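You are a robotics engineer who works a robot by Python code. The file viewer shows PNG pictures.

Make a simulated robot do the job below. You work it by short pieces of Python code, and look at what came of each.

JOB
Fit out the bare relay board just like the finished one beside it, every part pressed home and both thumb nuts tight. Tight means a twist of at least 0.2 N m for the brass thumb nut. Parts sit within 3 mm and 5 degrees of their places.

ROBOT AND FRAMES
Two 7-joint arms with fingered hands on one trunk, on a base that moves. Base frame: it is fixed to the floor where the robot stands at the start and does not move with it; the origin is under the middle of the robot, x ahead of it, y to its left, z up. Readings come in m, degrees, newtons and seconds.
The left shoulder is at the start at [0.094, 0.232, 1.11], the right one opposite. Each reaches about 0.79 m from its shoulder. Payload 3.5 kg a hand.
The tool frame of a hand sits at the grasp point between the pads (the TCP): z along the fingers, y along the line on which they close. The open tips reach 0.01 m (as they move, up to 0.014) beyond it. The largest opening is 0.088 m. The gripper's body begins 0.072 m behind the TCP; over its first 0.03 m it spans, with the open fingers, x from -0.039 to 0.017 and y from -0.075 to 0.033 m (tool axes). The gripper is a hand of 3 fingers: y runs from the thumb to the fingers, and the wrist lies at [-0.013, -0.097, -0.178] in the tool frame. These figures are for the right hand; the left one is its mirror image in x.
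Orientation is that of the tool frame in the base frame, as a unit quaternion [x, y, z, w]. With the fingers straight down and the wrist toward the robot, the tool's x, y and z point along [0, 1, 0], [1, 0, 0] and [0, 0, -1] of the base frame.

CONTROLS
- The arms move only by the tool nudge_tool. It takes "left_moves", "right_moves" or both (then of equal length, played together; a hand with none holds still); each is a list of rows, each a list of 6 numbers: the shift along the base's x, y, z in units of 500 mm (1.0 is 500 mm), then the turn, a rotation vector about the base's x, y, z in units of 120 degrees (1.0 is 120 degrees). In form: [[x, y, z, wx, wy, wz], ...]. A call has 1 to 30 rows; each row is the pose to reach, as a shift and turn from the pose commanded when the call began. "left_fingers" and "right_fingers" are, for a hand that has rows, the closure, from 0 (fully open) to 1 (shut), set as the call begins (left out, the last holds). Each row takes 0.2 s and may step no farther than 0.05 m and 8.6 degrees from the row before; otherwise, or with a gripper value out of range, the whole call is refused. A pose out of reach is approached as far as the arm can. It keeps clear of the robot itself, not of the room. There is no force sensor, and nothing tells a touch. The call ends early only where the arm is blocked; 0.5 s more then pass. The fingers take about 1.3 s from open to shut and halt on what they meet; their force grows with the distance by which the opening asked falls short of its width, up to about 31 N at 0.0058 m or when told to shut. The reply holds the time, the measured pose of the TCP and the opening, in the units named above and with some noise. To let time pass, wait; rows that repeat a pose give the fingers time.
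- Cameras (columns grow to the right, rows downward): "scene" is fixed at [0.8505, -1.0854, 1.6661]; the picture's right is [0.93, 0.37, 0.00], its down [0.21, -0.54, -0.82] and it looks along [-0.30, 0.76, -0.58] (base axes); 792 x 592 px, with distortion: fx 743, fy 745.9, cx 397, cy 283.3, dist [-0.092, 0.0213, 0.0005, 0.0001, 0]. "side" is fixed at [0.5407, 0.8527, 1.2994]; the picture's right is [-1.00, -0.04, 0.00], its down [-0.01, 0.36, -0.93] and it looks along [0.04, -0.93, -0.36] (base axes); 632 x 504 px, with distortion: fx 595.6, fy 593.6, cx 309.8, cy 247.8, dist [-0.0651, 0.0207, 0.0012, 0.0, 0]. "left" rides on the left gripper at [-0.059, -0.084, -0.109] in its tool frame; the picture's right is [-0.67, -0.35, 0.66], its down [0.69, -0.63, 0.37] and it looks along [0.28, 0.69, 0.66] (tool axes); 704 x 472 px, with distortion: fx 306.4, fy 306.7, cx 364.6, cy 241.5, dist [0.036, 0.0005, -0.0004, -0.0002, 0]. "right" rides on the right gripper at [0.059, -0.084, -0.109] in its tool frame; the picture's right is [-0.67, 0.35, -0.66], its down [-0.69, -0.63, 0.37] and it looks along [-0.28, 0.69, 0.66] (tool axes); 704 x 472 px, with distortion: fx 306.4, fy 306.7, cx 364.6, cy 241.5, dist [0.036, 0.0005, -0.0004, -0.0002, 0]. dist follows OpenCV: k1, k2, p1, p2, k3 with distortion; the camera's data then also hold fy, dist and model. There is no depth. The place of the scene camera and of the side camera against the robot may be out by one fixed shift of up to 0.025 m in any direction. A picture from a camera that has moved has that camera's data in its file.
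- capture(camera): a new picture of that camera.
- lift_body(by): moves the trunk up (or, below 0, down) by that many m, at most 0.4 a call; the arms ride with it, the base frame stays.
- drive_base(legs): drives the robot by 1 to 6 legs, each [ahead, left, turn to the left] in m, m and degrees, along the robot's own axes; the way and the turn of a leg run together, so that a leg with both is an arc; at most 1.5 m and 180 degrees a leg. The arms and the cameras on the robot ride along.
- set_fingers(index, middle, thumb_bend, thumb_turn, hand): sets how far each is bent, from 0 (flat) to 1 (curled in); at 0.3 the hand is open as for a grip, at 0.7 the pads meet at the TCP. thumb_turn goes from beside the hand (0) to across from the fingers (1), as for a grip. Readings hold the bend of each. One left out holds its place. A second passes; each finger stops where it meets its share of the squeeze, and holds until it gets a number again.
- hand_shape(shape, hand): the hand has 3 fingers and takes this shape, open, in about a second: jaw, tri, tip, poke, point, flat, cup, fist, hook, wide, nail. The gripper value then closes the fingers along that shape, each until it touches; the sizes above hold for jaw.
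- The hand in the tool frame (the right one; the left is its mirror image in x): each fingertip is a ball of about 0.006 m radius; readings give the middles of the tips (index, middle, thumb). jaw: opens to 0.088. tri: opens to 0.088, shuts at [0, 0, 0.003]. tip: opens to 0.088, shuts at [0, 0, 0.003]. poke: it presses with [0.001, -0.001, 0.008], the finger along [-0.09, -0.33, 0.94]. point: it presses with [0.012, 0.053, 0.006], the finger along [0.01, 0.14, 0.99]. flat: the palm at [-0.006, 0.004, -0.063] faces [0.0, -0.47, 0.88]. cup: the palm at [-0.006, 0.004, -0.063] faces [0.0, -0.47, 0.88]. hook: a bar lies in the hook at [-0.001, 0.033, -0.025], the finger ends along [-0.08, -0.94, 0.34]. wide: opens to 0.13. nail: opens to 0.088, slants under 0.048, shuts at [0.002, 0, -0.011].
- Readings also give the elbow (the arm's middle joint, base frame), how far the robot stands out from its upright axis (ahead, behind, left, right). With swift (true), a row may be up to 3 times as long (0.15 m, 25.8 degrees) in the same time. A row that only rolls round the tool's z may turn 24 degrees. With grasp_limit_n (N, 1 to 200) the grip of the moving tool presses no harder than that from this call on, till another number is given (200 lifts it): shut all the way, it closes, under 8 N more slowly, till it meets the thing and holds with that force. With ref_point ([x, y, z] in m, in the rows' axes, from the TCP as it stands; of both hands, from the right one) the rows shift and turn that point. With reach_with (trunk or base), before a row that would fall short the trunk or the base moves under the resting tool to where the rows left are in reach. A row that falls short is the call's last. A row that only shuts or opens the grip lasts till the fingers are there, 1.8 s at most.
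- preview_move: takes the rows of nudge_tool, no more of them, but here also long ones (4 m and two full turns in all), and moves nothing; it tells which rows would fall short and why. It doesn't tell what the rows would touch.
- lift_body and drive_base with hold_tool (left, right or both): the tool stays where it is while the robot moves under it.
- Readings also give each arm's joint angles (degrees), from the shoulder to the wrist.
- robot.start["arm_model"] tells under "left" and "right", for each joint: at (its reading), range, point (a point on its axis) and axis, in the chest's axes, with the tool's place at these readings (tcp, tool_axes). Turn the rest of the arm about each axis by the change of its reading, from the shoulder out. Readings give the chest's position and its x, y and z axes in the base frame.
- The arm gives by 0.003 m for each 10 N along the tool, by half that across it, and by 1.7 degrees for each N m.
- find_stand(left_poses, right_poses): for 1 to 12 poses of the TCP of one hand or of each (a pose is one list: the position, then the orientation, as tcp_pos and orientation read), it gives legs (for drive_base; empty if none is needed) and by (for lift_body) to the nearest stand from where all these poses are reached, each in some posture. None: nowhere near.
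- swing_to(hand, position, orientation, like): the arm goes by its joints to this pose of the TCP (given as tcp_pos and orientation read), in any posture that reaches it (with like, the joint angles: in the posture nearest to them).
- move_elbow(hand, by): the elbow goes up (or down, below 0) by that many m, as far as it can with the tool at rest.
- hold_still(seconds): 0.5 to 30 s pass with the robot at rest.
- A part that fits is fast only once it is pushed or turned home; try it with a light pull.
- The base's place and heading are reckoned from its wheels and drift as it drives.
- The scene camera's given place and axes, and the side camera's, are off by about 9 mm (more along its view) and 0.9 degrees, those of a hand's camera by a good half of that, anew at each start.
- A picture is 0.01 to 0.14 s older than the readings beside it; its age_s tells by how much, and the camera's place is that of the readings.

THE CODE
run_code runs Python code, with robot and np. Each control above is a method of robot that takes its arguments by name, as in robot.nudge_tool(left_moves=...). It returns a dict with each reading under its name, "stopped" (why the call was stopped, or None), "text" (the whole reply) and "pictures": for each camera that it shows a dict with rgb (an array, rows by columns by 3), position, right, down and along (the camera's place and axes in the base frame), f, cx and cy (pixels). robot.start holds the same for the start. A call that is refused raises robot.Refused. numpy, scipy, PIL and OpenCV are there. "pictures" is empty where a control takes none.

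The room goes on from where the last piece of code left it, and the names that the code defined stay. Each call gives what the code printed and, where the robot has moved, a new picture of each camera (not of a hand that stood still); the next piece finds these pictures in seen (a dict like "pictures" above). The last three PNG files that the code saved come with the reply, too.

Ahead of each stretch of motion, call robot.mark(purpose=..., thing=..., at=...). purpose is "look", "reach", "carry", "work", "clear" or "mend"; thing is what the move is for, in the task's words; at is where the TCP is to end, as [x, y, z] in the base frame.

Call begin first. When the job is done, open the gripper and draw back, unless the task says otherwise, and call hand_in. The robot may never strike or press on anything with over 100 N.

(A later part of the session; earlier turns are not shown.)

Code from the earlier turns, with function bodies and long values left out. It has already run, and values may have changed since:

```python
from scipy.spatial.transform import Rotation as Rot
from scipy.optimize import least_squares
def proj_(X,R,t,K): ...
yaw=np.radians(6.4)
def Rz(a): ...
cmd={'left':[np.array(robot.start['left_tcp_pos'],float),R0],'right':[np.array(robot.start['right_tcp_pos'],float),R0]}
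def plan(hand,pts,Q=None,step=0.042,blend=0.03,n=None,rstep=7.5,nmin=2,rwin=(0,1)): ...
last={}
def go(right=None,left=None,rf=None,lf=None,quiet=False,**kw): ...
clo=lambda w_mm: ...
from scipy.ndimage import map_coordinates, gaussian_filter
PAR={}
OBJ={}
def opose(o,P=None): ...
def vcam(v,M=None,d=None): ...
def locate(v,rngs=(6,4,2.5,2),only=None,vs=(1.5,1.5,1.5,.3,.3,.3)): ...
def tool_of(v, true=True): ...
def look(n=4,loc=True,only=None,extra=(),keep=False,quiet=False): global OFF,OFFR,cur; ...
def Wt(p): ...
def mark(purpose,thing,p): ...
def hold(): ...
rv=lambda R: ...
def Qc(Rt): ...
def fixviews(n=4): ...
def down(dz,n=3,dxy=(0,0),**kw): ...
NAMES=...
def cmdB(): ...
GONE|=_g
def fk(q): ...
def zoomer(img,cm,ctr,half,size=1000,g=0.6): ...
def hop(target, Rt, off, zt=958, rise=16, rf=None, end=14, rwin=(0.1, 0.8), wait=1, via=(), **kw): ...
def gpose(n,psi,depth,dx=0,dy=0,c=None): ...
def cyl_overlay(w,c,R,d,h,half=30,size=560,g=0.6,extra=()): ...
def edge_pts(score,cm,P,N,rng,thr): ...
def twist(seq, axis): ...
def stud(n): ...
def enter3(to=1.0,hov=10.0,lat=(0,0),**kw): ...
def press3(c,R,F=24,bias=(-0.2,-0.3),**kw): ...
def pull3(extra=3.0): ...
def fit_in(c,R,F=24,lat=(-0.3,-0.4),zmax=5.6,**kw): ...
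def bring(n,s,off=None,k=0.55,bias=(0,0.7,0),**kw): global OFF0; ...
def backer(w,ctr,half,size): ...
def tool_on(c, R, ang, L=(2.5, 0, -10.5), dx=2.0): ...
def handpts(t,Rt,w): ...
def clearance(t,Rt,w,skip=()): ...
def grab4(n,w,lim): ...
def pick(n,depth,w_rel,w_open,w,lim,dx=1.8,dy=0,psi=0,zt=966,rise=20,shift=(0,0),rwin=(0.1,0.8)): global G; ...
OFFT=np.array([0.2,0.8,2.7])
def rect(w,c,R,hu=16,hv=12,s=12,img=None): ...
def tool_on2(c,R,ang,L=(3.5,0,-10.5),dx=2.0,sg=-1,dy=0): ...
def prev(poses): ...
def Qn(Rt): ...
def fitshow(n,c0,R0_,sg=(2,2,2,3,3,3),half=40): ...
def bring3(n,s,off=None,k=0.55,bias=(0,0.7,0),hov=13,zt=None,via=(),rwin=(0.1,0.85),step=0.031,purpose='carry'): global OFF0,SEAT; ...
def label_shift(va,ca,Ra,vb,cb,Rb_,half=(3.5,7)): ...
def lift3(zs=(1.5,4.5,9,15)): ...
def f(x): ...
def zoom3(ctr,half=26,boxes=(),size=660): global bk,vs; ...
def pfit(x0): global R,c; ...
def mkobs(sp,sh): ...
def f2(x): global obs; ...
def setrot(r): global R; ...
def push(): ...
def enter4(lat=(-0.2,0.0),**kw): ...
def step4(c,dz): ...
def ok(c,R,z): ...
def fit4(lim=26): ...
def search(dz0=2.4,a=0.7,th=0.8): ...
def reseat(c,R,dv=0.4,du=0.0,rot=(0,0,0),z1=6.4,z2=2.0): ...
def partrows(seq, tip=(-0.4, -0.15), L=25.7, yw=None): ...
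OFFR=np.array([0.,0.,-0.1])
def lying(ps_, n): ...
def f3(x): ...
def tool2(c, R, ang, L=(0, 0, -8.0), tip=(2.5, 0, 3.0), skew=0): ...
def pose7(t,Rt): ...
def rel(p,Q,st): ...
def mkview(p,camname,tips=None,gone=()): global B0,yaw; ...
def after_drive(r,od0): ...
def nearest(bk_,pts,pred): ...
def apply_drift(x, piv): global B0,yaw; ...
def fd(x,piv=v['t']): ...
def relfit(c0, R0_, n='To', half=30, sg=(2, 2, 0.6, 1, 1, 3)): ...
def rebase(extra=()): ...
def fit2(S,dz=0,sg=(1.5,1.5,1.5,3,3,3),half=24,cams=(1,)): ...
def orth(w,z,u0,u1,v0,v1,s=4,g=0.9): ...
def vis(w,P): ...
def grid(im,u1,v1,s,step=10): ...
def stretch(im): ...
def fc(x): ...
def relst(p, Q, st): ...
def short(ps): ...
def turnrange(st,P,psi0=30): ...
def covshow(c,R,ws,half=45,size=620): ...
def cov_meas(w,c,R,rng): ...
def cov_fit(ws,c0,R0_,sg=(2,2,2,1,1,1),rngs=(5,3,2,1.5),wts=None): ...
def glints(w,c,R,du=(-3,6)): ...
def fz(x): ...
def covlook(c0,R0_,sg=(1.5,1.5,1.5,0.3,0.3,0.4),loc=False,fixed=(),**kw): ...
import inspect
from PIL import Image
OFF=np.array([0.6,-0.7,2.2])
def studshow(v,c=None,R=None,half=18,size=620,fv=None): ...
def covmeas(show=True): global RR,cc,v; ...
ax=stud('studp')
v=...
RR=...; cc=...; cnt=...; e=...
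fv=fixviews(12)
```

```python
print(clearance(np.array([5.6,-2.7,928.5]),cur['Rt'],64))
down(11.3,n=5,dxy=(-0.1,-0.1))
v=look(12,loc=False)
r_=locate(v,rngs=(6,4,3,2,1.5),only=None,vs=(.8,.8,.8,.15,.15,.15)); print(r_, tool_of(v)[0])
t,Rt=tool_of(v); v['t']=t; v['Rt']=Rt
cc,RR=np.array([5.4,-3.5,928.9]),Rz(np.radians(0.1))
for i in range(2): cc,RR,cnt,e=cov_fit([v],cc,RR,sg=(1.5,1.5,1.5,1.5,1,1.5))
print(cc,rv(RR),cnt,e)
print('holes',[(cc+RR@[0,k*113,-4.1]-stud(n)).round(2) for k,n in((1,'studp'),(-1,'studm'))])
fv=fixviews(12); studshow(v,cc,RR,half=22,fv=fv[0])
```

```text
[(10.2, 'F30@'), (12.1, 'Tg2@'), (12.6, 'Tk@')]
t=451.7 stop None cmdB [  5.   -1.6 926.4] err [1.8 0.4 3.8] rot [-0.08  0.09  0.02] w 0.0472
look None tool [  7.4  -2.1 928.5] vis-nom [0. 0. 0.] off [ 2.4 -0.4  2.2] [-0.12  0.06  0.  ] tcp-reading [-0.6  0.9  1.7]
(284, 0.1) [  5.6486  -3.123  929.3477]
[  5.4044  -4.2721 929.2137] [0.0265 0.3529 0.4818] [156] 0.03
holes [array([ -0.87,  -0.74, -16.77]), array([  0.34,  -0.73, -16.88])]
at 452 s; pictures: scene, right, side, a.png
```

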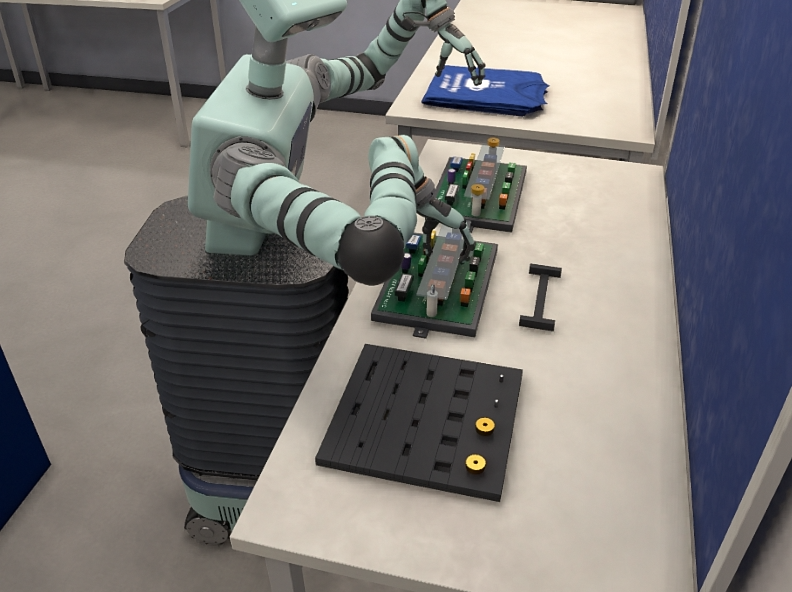

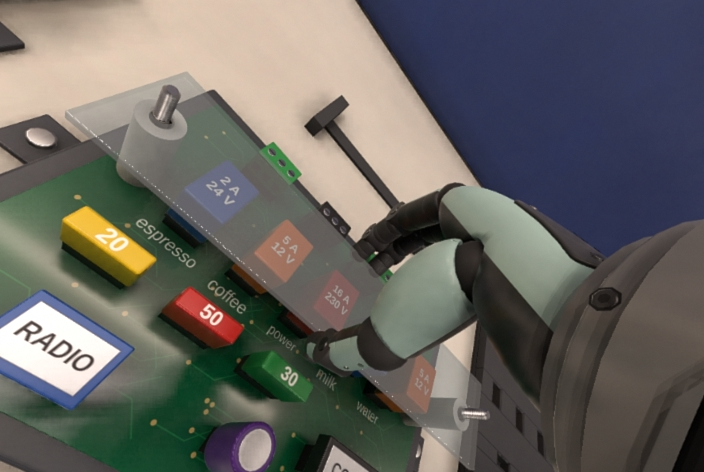

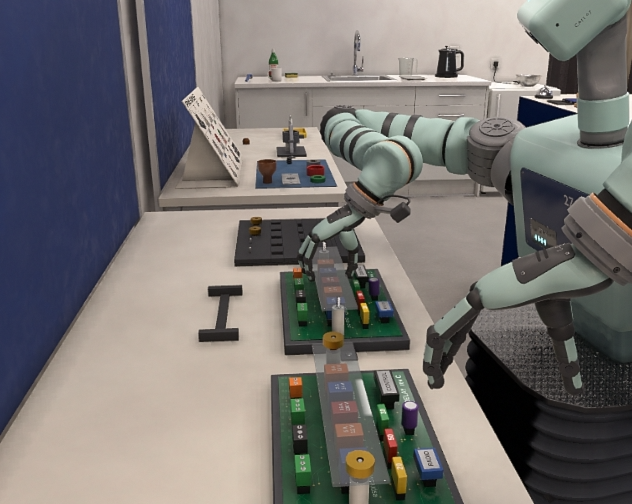

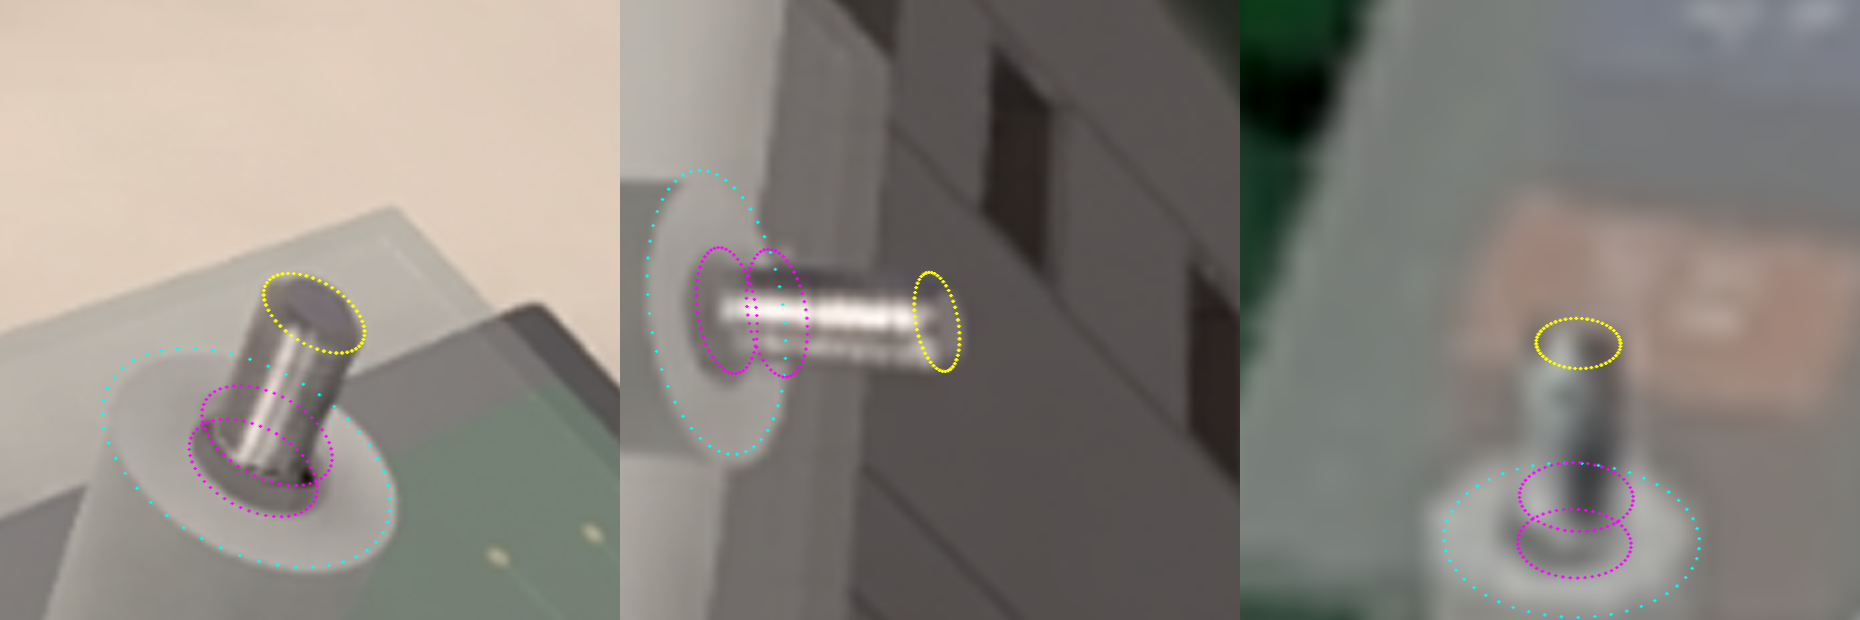

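```python
mark('work','clear cover',[5.5,-3,928])
down(1.5,n=2)
def look2(n=10,quiet=False,extra=(),only=None):
    global OFF,OFFR,cur
    v=look(n,loc=False,quiet=True,extra=extra); st=locate(v,rngs=(6,4,3,2,1.5),only=only,vs=(.9,.9,.9,.15,.15,.15))
    t,Rt=tool_of(v); tn,_=tool_of(v,False); v['t']=t; v['Rt']=Rt
    OFF=t-cmdB(); OFFR=rv(Rt@(Rz(yaw).T@cmd['right'][1].as_matrix()).T); v['off']=OFF.copy(); v['offr']=OFFR.copy(); cur=v
    if not quiet: print('look',st,'tool',t.round(1),'vis-nom',(t-tn).round(1),'off',OFF.round(1),OFFR.round(2))
    return v
v=look2()
for i in range(2): cc,RR,cnt,e=cov_fit([v],cc,RR,sg=(1.5,1.5,1.5,1.5,1,1.5))
print(cc,rv(RR),cnt,e)
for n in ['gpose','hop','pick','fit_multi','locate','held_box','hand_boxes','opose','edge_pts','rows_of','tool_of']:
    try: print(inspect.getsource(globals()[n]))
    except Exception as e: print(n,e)
print({k:o for k,o in OBJ.items() if k[0] in 'NSs'}); print(GONE)
```

```text
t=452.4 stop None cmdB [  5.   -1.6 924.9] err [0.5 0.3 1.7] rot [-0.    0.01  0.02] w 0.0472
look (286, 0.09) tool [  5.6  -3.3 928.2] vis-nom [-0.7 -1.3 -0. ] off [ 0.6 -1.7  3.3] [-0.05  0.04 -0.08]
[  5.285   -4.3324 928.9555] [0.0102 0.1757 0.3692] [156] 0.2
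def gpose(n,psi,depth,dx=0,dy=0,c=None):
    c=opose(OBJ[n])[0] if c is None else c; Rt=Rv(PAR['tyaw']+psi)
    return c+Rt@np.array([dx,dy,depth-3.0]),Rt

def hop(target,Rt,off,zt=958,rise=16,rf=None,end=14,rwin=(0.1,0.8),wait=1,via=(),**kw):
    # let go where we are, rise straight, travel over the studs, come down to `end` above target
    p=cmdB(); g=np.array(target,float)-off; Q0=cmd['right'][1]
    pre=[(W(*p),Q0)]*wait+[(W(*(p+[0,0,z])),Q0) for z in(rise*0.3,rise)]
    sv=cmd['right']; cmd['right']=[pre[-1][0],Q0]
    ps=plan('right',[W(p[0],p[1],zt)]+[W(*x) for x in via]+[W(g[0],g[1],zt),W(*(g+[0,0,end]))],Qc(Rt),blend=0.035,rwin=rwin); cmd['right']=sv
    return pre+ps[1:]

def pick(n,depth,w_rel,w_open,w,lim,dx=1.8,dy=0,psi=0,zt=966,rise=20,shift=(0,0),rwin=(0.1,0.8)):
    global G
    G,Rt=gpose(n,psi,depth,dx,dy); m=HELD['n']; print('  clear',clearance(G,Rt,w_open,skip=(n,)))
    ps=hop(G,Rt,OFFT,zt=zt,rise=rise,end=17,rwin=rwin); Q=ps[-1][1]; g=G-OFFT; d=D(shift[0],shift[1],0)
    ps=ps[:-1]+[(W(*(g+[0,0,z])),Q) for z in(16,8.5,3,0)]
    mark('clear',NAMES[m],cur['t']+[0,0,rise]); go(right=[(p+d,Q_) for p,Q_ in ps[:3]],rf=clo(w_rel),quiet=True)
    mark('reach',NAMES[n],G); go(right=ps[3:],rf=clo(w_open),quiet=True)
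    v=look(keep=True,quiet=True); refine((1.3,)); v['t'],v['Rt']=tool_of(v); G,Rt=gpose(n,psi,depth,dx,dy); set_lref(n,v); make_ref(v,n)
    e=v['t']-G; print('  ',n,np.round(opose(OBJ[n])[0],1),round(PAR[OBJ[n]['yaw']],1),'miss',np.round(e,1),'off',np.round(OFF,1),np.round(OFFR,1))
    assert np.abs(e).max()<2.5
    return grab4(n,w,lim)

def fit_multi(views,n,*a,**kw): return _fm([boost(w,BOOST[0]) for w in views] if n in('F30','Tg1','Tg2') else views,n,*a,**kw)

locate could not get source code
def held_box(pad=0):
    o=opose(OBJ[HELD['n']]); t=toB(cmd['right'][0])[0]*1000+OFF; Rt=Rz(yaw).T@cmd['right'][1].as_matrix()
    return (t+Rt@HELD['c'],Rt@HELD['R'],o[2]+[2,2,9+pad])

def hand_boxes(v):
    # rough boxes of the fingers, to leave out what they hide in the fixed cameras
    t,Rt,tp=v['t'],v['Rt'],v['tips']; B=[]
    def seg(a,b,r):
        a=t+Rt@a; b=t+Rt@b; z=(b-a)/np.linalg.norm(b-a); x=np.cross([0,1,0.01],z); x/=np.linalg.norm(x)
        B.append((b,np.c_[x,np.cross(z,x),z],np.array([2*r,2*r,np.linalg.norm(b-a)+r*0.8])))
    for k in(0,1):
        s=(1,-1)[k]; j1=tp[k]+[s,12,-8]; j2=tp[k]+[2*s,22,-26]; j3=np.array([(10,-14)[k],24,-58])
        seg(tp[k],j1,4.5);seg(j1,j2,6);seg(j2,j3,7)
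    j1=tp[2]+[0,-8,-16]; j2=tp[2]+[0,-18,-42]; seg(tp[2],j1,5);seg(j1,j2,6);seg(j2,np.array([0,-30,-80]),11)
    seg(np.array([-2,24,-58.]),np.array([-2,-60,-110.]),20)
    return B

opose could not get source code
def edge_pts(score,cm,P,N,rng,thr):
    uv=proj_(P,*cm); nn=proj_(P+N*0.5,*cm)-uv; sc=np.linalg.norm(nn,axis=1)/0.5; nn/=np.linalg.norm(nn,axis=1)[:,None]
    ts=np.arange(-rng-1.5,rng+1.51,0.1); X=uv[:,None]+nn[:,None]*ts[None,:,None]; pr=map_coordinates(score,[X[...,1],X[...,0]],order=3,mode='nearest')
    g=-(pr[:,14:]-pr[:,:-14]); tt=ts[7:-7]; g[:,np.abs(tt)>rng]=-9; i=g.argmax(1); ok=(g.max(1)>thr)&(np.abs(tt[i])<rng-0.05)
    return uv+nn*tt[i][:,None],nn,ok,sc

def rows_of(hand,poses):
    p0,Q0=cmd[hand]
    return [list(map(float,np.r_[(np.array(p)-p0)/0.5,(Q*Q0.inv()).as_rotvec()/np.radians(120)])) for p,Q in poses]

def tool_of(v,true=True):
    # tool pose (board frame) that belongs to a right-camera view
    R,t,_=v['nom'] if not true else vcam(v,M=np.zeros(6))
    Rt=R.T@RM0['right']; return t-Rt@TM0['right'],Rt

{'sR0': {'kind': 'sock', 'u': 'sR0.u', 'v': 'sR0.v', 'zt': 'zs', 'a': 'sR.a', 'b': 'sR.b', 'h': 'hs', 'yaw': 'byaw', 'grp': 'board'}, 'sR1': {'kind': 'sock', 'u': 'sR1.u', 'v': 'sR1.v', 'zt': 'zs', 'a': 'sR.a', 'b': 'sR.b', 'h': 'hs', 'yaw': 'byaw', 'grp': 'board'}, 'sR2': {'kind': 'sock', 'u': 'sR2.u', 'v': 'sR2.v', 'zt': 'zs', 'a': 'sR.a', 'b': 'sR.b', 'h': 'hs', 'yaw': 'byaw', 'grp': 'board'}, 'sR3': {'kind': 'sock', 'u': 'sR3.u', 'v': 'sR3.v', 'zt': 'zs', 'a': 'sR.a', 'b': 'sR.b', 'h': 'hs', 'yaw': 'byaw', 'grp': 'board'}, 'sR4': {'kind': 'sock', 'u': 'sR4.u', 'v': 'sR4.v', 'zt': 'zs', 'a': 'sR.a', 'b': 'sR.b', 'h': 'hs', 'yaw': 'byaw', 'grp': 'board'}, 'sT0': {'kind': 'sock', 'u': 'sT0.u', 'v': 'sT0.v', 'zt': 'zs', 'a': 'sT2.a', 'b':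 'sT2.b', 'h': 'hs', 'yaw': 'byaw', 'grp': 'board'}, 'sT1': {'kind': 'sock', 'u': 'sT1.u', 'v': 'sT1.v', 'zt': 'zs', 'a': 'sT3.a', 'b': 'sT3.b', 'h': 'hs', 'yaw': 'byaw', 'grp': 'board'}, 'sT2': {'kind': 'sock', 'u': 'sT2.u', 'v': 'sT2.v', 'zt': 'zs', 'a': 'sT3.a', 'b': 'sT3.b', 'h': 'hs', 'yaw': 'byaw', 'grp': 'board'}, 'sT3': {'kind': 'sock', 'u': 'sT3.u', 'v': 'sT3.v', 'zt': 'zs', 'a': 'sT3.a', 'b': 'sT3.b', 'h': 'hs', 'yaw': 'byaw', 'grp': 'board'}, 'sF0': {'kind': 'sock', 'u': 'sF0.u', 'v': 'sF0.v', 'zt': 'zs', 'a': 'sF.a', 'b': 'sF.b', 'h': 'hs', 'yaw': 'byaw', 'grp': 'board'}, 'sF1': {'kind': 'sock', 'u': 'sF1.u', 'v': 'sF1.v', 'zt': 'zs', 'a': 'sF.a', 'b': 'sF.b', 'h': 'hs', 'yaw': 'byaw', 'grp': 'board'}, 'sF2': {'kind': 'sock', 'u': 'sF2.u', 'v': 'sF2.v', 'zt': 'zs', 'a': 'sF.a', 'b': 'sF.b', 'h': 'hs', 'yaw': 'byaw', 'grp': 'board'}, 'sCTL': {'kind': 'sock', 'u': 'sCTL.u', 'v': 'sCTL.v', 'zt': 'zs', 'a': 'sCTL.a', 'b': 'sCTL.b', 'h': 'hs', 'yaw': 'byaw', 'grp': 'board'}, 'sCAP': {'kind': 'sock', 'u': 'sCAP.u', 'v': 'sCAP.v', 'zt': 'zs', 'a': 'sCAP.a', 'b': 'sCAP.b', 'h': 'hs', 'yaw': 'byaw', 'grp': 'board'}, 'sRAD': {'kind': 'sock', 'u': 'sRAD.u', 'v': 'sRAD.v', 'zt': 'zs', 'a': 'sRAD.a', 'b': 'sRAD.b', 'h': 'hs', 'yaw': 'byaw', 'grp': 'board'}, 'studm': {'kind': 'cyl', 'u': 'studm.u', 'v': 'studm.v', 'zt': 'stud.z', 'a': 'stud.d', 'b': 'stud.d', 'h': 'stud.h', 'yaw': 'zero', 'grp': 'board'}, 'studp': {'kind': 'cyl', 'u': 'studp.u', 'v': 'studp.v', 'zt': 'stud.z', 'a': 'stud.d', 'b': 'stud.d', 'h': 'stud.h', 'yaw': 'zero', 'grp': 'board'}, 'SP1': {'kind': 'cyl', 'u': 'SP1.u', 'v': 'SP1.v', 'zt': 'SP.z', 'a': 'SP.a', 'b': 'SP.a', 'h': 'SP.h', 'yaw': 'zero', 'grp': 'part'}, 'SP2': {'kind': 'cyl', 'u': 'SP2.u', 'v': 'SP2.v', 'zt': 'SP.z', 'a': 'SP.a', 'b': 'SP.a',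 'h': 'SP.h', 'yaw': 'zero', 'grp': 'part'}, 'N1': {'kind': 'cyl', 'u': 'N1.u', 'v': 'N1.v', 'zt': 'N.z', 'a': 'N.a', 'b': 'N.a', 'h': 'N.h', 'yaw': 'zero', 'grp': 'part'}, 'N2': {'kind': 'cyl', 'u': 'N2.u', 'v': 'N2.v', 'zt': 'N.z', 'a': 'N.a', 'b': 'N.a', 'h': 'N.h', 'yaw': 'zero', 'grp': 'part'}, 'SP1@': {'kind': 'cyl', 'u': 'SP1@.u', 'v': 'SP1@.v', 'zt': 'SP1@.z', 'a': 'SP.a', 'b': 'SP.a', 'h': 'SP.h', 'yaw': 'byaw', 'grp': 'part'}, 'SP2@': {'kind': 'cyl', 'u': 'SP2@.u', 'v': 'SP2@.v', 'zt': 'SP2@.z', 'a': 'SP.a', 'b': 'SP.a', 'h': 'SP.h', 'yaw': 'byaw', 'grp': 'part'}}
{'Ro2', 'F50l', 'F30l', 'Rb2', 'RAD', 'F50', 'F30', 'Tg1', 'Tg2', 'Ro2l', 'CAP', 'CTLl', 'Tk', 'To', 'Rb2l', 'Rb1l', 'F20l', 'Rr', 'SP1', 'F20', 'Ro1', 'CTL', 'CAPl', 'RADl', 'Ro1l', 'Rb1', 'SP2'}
at 452 s; pictures: scene, side
```

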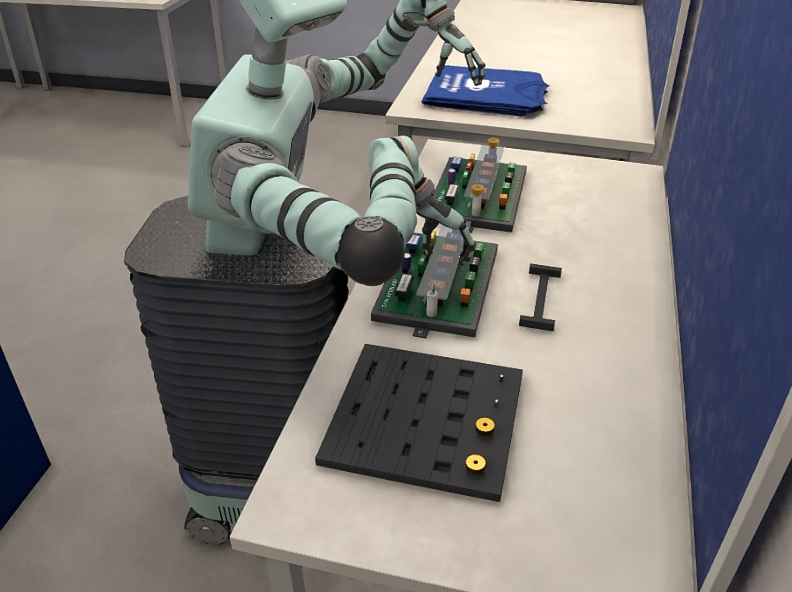

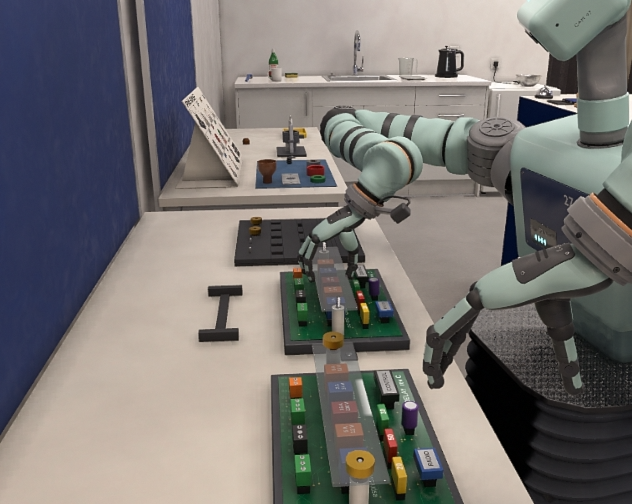

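```python
print(opose(OBJ['N1']),PAR['tyaw'],PAR['byaw'],OFFT, NAMES.get('N1'))
OFFT=np.array([0.6,-0.8,2.3])
for psi in (0,15,30,45):
    G,Rt=gpose('N1',psi,4.7,1.8,0.8)
    ps=hop(G,Rt,OFFT,zt=972,rise=22,end=0)
    print(psi,G.round(1),len(ps),prev(ps)[:200].replace('\n',' | '))
for j in robot.start['arm_model']['right']['joints'] if 'joints' in robot.start['arm_model']['right'] else [robot.start['arm_model']['right']]: print(j)
```

```text
(array([ 135.0762, -356.6432,  891.1622]), array([[1., 0., 0.],
       [0., 1., 0.],
       [0., 0., 1.]]), array([25.8974, 25.8974,  9.6559])) 0.1903703999020034 0.17333265893483094 [0.2 0.8 2.7] brass thumb nut
0 [ 135.9 -354.8  889.5] 17 every row is in reach | right fingertips at the last pose, as now bent (base frame): [[0.748, -0.359, 0.886], [0.749, -0.373, 0.886], [0.689, -0.371, 0.887]]
15 [ 135.4 -354.7  889.5] 17 every row is in reach | right fingertips at the last pose, as now bent (base frame): [[0.744, -0.351, 0.886], [0.749, -0.364, 0.886], [0.69, -0.378, 0.887]]
30 [ 134.9 -354.7  889.5] 17 every row is in reach | right fingertips at the last pose, as now bent (base frame): [[0.739, -0.345, 0.886], [0.747, -0.356, 0.886], [0.694, -0.385, 0.887]]
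45 [ 134.4 -354.8  889.5] 17 every row is in reach | right fingertips at the last pose, as now bent (base frame): [[0.732, -0.341, 0.886], [0.743, -0.349, 0.886], [0.698, -0.391, 0.887]]
{'at': [60.14, 146.64, -30.74, 105.2, 161.21, -80.99, 24.71], 'range': [[-66.0, 170.0], [-23.0, 147.0], [-147.0, 147.0], [2.0, 144.0], [-164.0, 164.0], [-164.0, 164.0], [-172.0, 172.0]], 'point': [[0.0366, -0.1715, 0.0009], [0.0538, -0.2359, 0.0106], [0.0039, -0.294, 0.0585], [-0.0905, -0.4339, 0.1881], [-0.019, -0.4505, 0.2499], [0.1534, -0.4454, 0.3397], [0.1949, -0.4454, 0.3037]], 'axis': [[-0.0011, -0.9549, 0.2968], [-0.4955, -0.2573, -0.8296], [-0.5528, -0.6433, 0.5297], [-0.3226, 0.7513, 0.5758], [0.8864, 0.0264, 0.4621], [0.6152, -0.7866, -0.0528], [0.756, -0.0007, -0.6546]], 'slides': [False, False, False, False, False, False, False], 'tcp': [0.2854, -0.4329, 0.1862], 'tool_axes': [[-0.0002, 1.0, -0.0013], [0.9778, 0.0004, 0.2098], [0.2098, -0.0012, -0.9778]]}
at 452 s; pictures: scene, side
```

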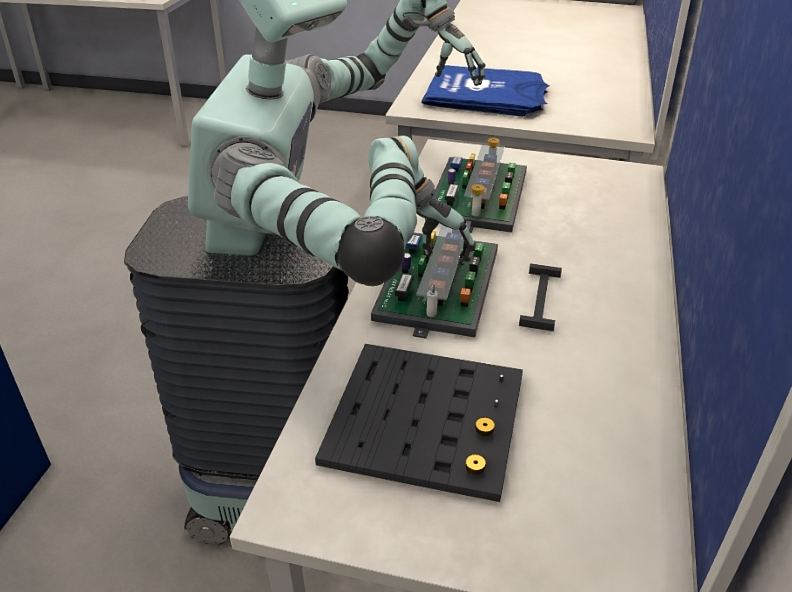

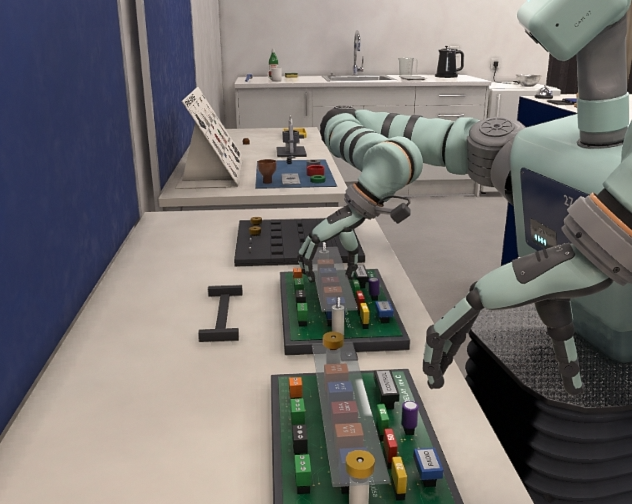

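```python
G,Rt=gpose('N1',45,4.7,1.8,0.8)
OFFR=np.array([-0.1,0.05,0.0])
ps=hop(G,Rt,OFFT,zt=975,rise=22,end=19)
mark('clear','clear cover',cur['t']+[0,0,22]); go(right=ps[:3],rf=clo(63),quiet=True)
mark('reach','brass thumb nut',G); go(right=ps[3:],rf=clo(40))
v=look2()
c,R,sz=opose(OBJ['N1']); fv=fixviews(10)
Image.fromarray(np.hstack([cyl_overlay(w,c,R,sz[0],sz[2],half=30,size=620,g=0.7) for w in [v]+fv])).save('a.png')
```

```text
t=458.1 stop None cmdB [ 133.8 -354.   906.2] err [-0.9  0.2  2.2] rot [0.21 0.16 0.1 ] w 0.0401
look (139, 0.09) tool [ 134.  -354.5  908.9] vis-nom [-2.2  0.  -0.2] off [ 0.2 -0.5  2.7] [ 0.13  0.01 -0.07]
at 458 s; pictures: scene, right, side, a.png
```

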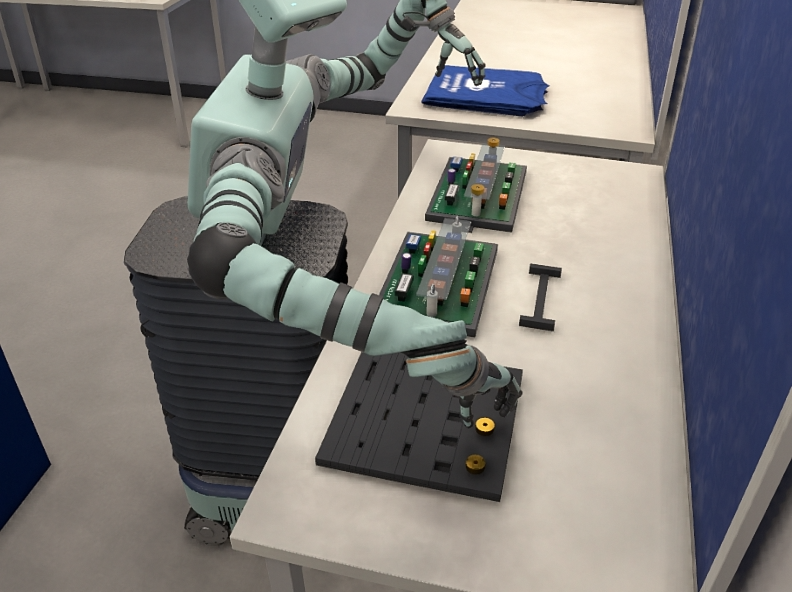

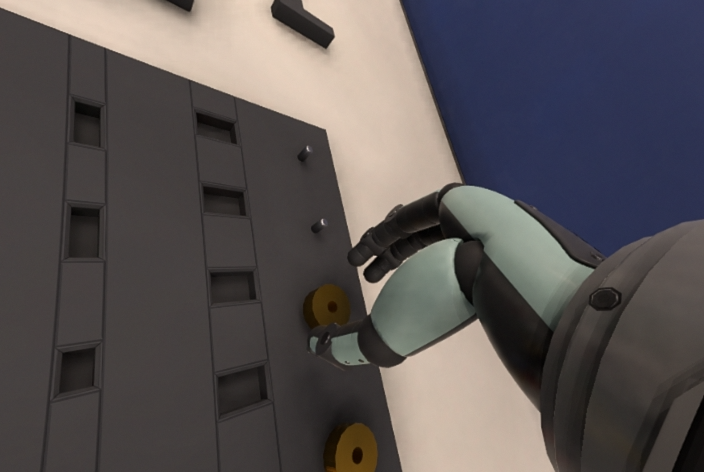

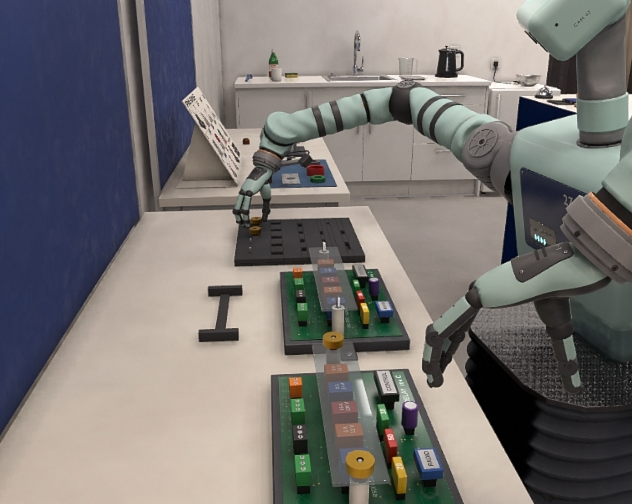

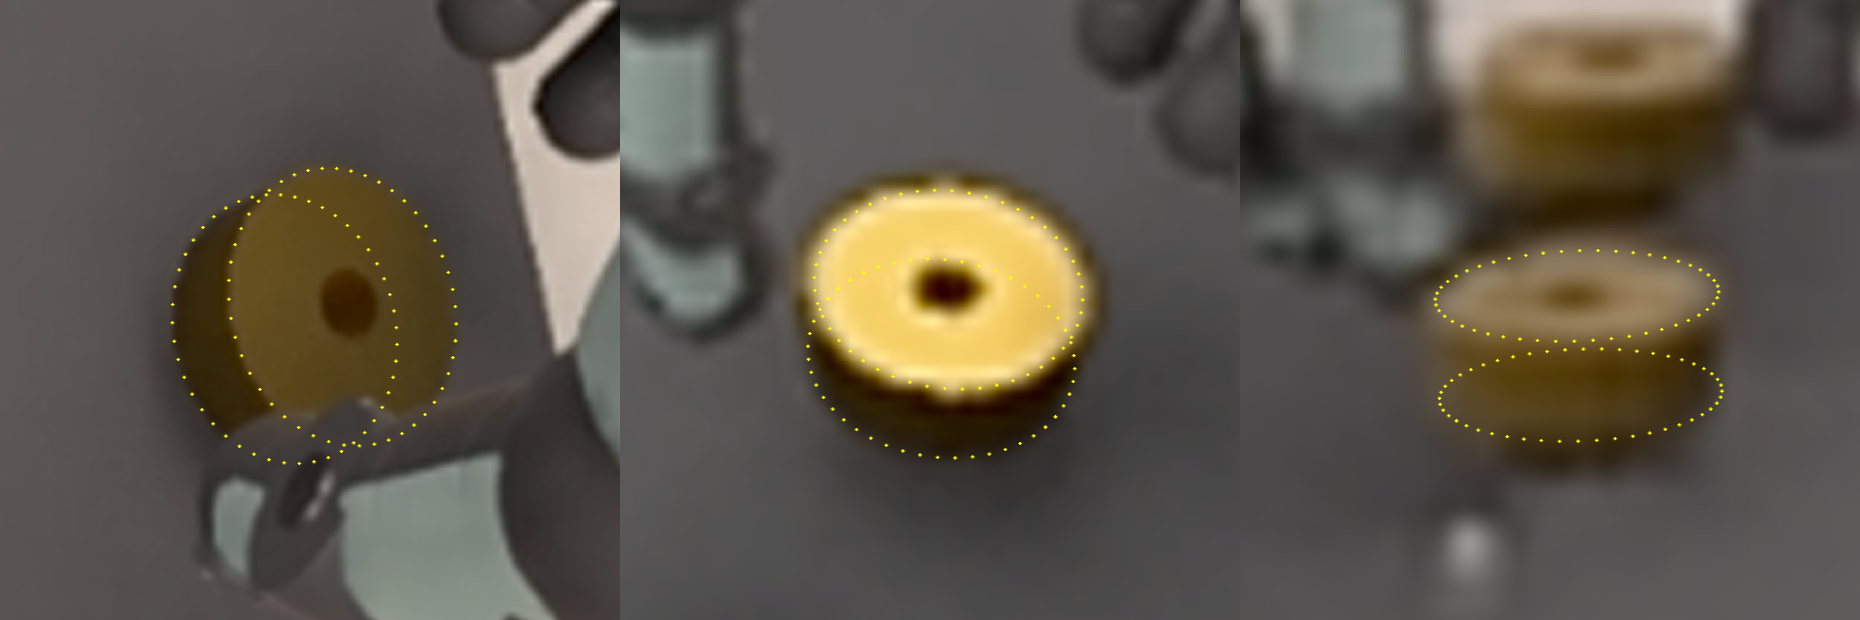

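```python
go(right=plan('right',[Wt(G)],Qc(Rt),n=4))
v=look2(); print('miss',(v['t']-G).round(2))
def brass(rgb):
    x=rgb.astype(np.float32)+6; return gaussian_filter((x[...,0]+x[...,1]-2*x[...,2])/x.sum(2),0.5)
def nut_meas(w,c,R,rng,d=25.9,h=9.66,dh=6.0):
    cm=vcam(w); out=[]; sc=w.setdefault('brass',brass(w['rgb'])); lum=w.setdefault('lum',np.log(gaussian_filter(w['rgb'][...,:2].astype(np.float32).mean(2),0.4)+8))
    a=np.linspace(0,2*np.pi,72,endpoint=False); N0=np.c_[np.cos(a),np.sin(a),0*a]; N=N0@R.T
    face=((cm[1]-(c+N*d/2))*N).sum(1)/np.linalg.norm(cm[1]-c)
    def add(L,Nn,score,thr,sel,r=rng):
        P=c+L@R.T; pt,nn,ok,s_=edge_pts(score,cm,P,Nn,r,thr); ok&=sel
        # true image normal of the curve
        T=np.cross(R[:,2],N); tt=proj_(P+T*0.2,*cm)-proj_(P,*cm); tt/=np.linalg.norm(tt,axis=1)[:,None]; n2=np.c_[tt[:,1],-tt[:,0]]
        if w['cam']=='right':
            q=np.round(pt).astype(int); q[:,0]=q[:,0].clip(0,703); q[:,1]=q[:,1].clip(0,471)
            ok&=~w['handmask'][q[:,1],q[:,0]] if 'handmask' in w else True
        out.append((L[ok],pt[ok],n2[ok],cm))
    add(N0*d/2,N,sc,0.12,face<-0.05)
    add(N0*d/2-[0,0,h],N,sc,0.12,face>0.05)
    if w['cam']=='right':
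        add(N0*d/2,N,lum,0.12,face>0.15)
        add(N0*dh/2,N,-lum,0.1,np.ones(72,bool),r=min(rng,2.5))
    return out
def nut_fit(ws,c0,R0_,sg=(1.5,1.5,1.5,3,3),rngs=(4,2.5,1.5,1.2)):
    x=np.zeros(5); sg=np.array(sg,float); ps=lambda x:(c0+x[:3],Rot.from_rotvec(np.radians([x[3],x[4],0])).as_matrix()@R0_)
    for rng in rngs:
        ms=[(m,1. if w['cam']=='right' else 0.4) for w in ws for m in nut_meas(w,*ps(x),rng if w['cam']=='right' else max(1.2,rng/2.5))]
        def f(x):
            c,R=ps(x); return np.concatenate([k*((proj_(c+L@R.T,*cm)-pt)*n).sum(1) for (L,pt,n,cm),k in ms if len(L)]+[x/sg*0.6])
        x=least_squares(f,x,loss='cauchy',f_scale=max(0.25,rng/6),x_scale=sg).x
    return (*ps(x),[len(m[0][0]) for m in ms],round(float(np.median(np.abs(f(x)[:-5]))),2))
def nutshow(ws,c,R,half=26,extra=(),name='a.png'):
    Image.fromarray(np.hstack([cyl_overlay(w,c,R,25.9,9.66,half=half,size=620,g=0.6,extra=[(c,R,6,0,(0,255,255))]+list(extra)) for w in ws])).save(name)
c,R,cnt,e=nut_fit([v],*opose(OBJ['N1'])[:2]); print(c,rv(R),cnt,e, 'in tool',v['Rt'].T@(c-v['t']))
nutshow([v]+fixviews(8),c,R)
```

```text
t=459.2 stop None cmdB [ 134.1 -354.3  886.8] err [-0.9  0.2  1.5] rot [-0.22  0.05  0.14] w 0.0401
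look (125, 0.11) tool [ 134.4 -354.7  889.7] vis-nom [-1.2 -0.4  0.8] off [ 0.2 -0.4  3. ] [-0.14 -0.02 -0.1 ]
miss [0.   0.09 0.28]
[ 134.5527 -356.6638  891.8099] [ 3.2672 -0.2387  0.    ] [30, 23, 23, 72] 0.2 in tool [-1.5123 -1.2568 -2.0596]
at 459 s; pictures: scene, right, side, a.png
```

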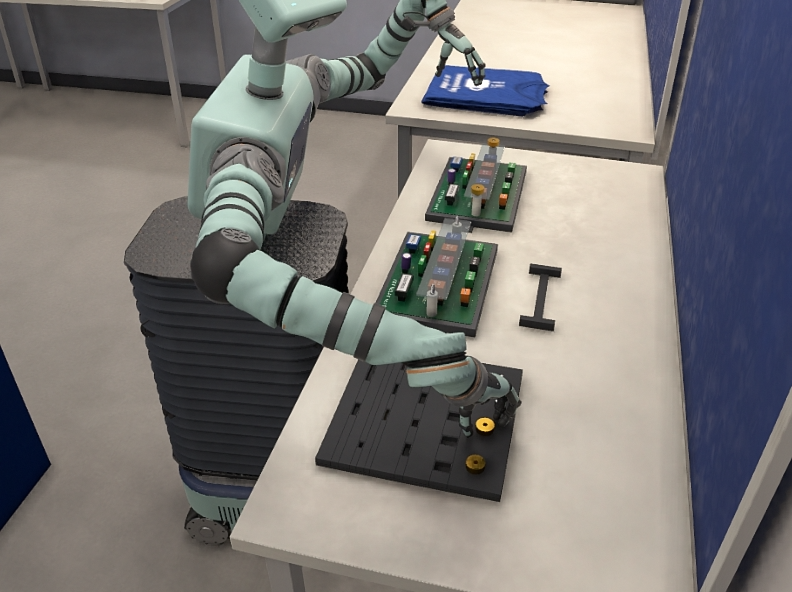

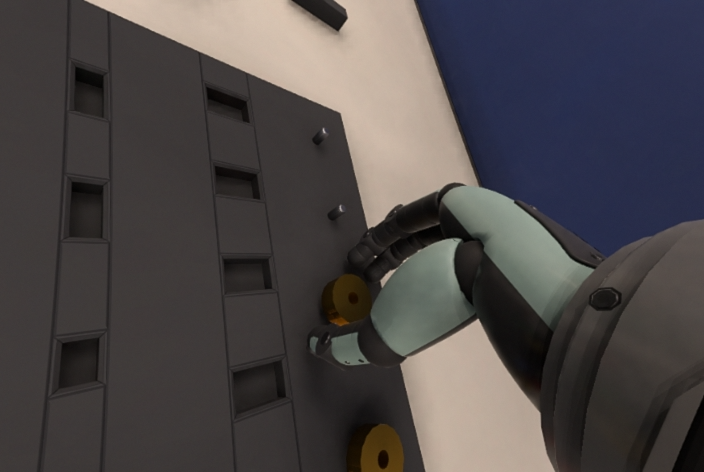

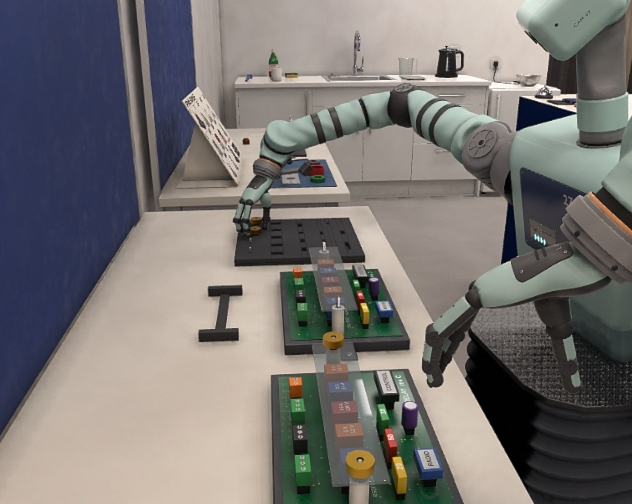

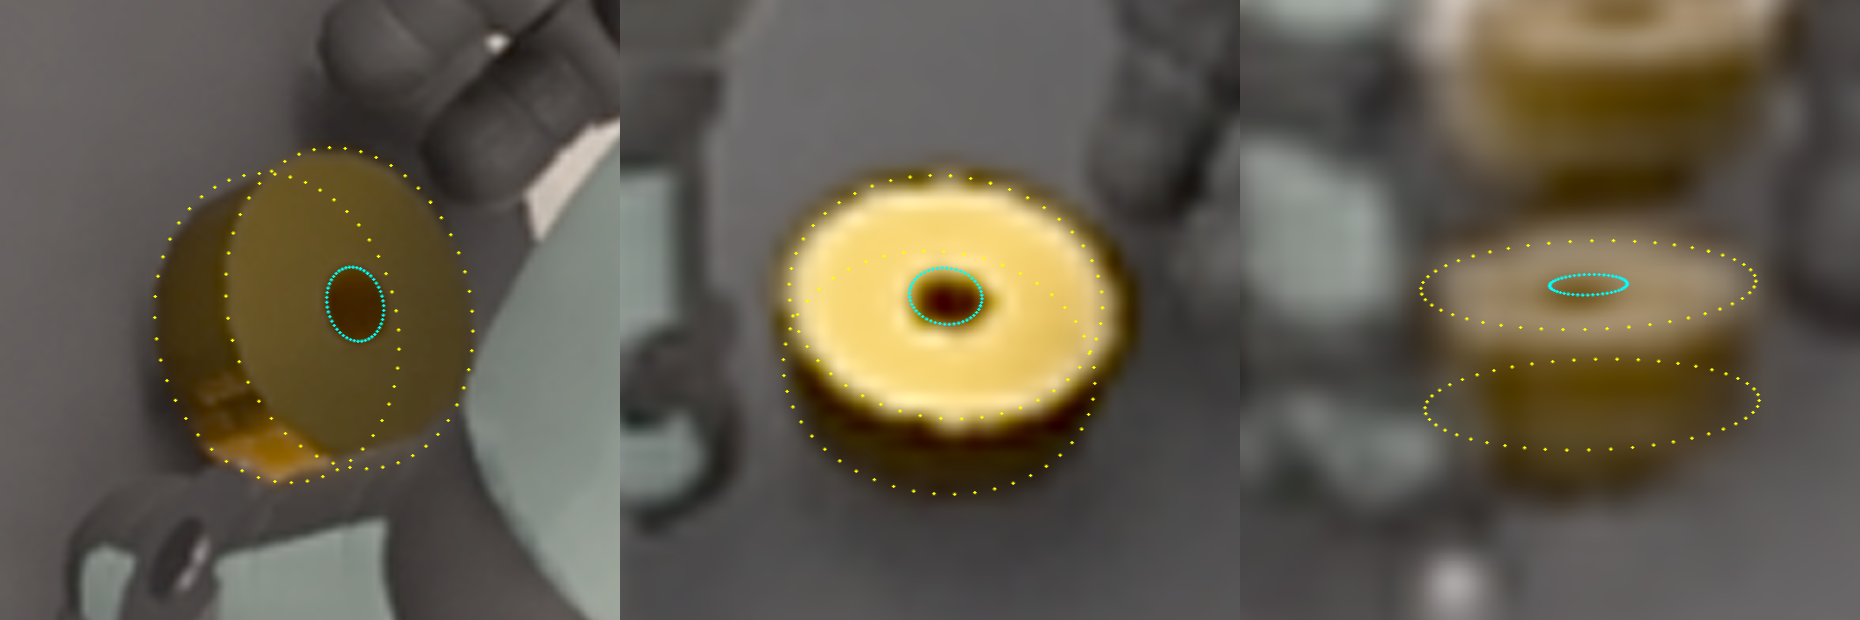

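```python
v_ref=v
go(right=hold(),rf=clo(17),grasp_limit_n=8); GONE.add('N1')
v=look2(); print(last['right_fingertips'])
c0,R0_=opose(OBJ['N1'])[:2]
c,R,cnt,e=nut_fit([v],c0,R0_); print(c,rv(R),cnt,e, 'in tool',v['Rt'].T@(c-v['t']))
nutshow([v]+fixviews(8),c0,R0_)
```

```text
t=460.7 stop None cmdB [ 134.1 -354.3  886.8] err [-0.7  0.3  1.6] rot [-0.12  0.    0.14] w 0.0225
look (78, 0.08) tool [ 134.6 -354.7  889.7] vis-nom [-1.  -0.6  0.7] off [ 0.5 -0.4  3. ] [-0.07 -0.   -0.11]
[[0.0052, 0.0162, 0.0032], [-0.0097, 0.0173, 0.0039], [-0.0003, -0.0154, 0.0015]]
[ 138.6597 -355.7442  889.2587] [-0.0734 -0.1942  0.    ] [25, 15, 15, 72] 0.19 in tool [-3.5895  2.126   0.4957]
at 461 s; pictures: scene, right, side, a.png
```

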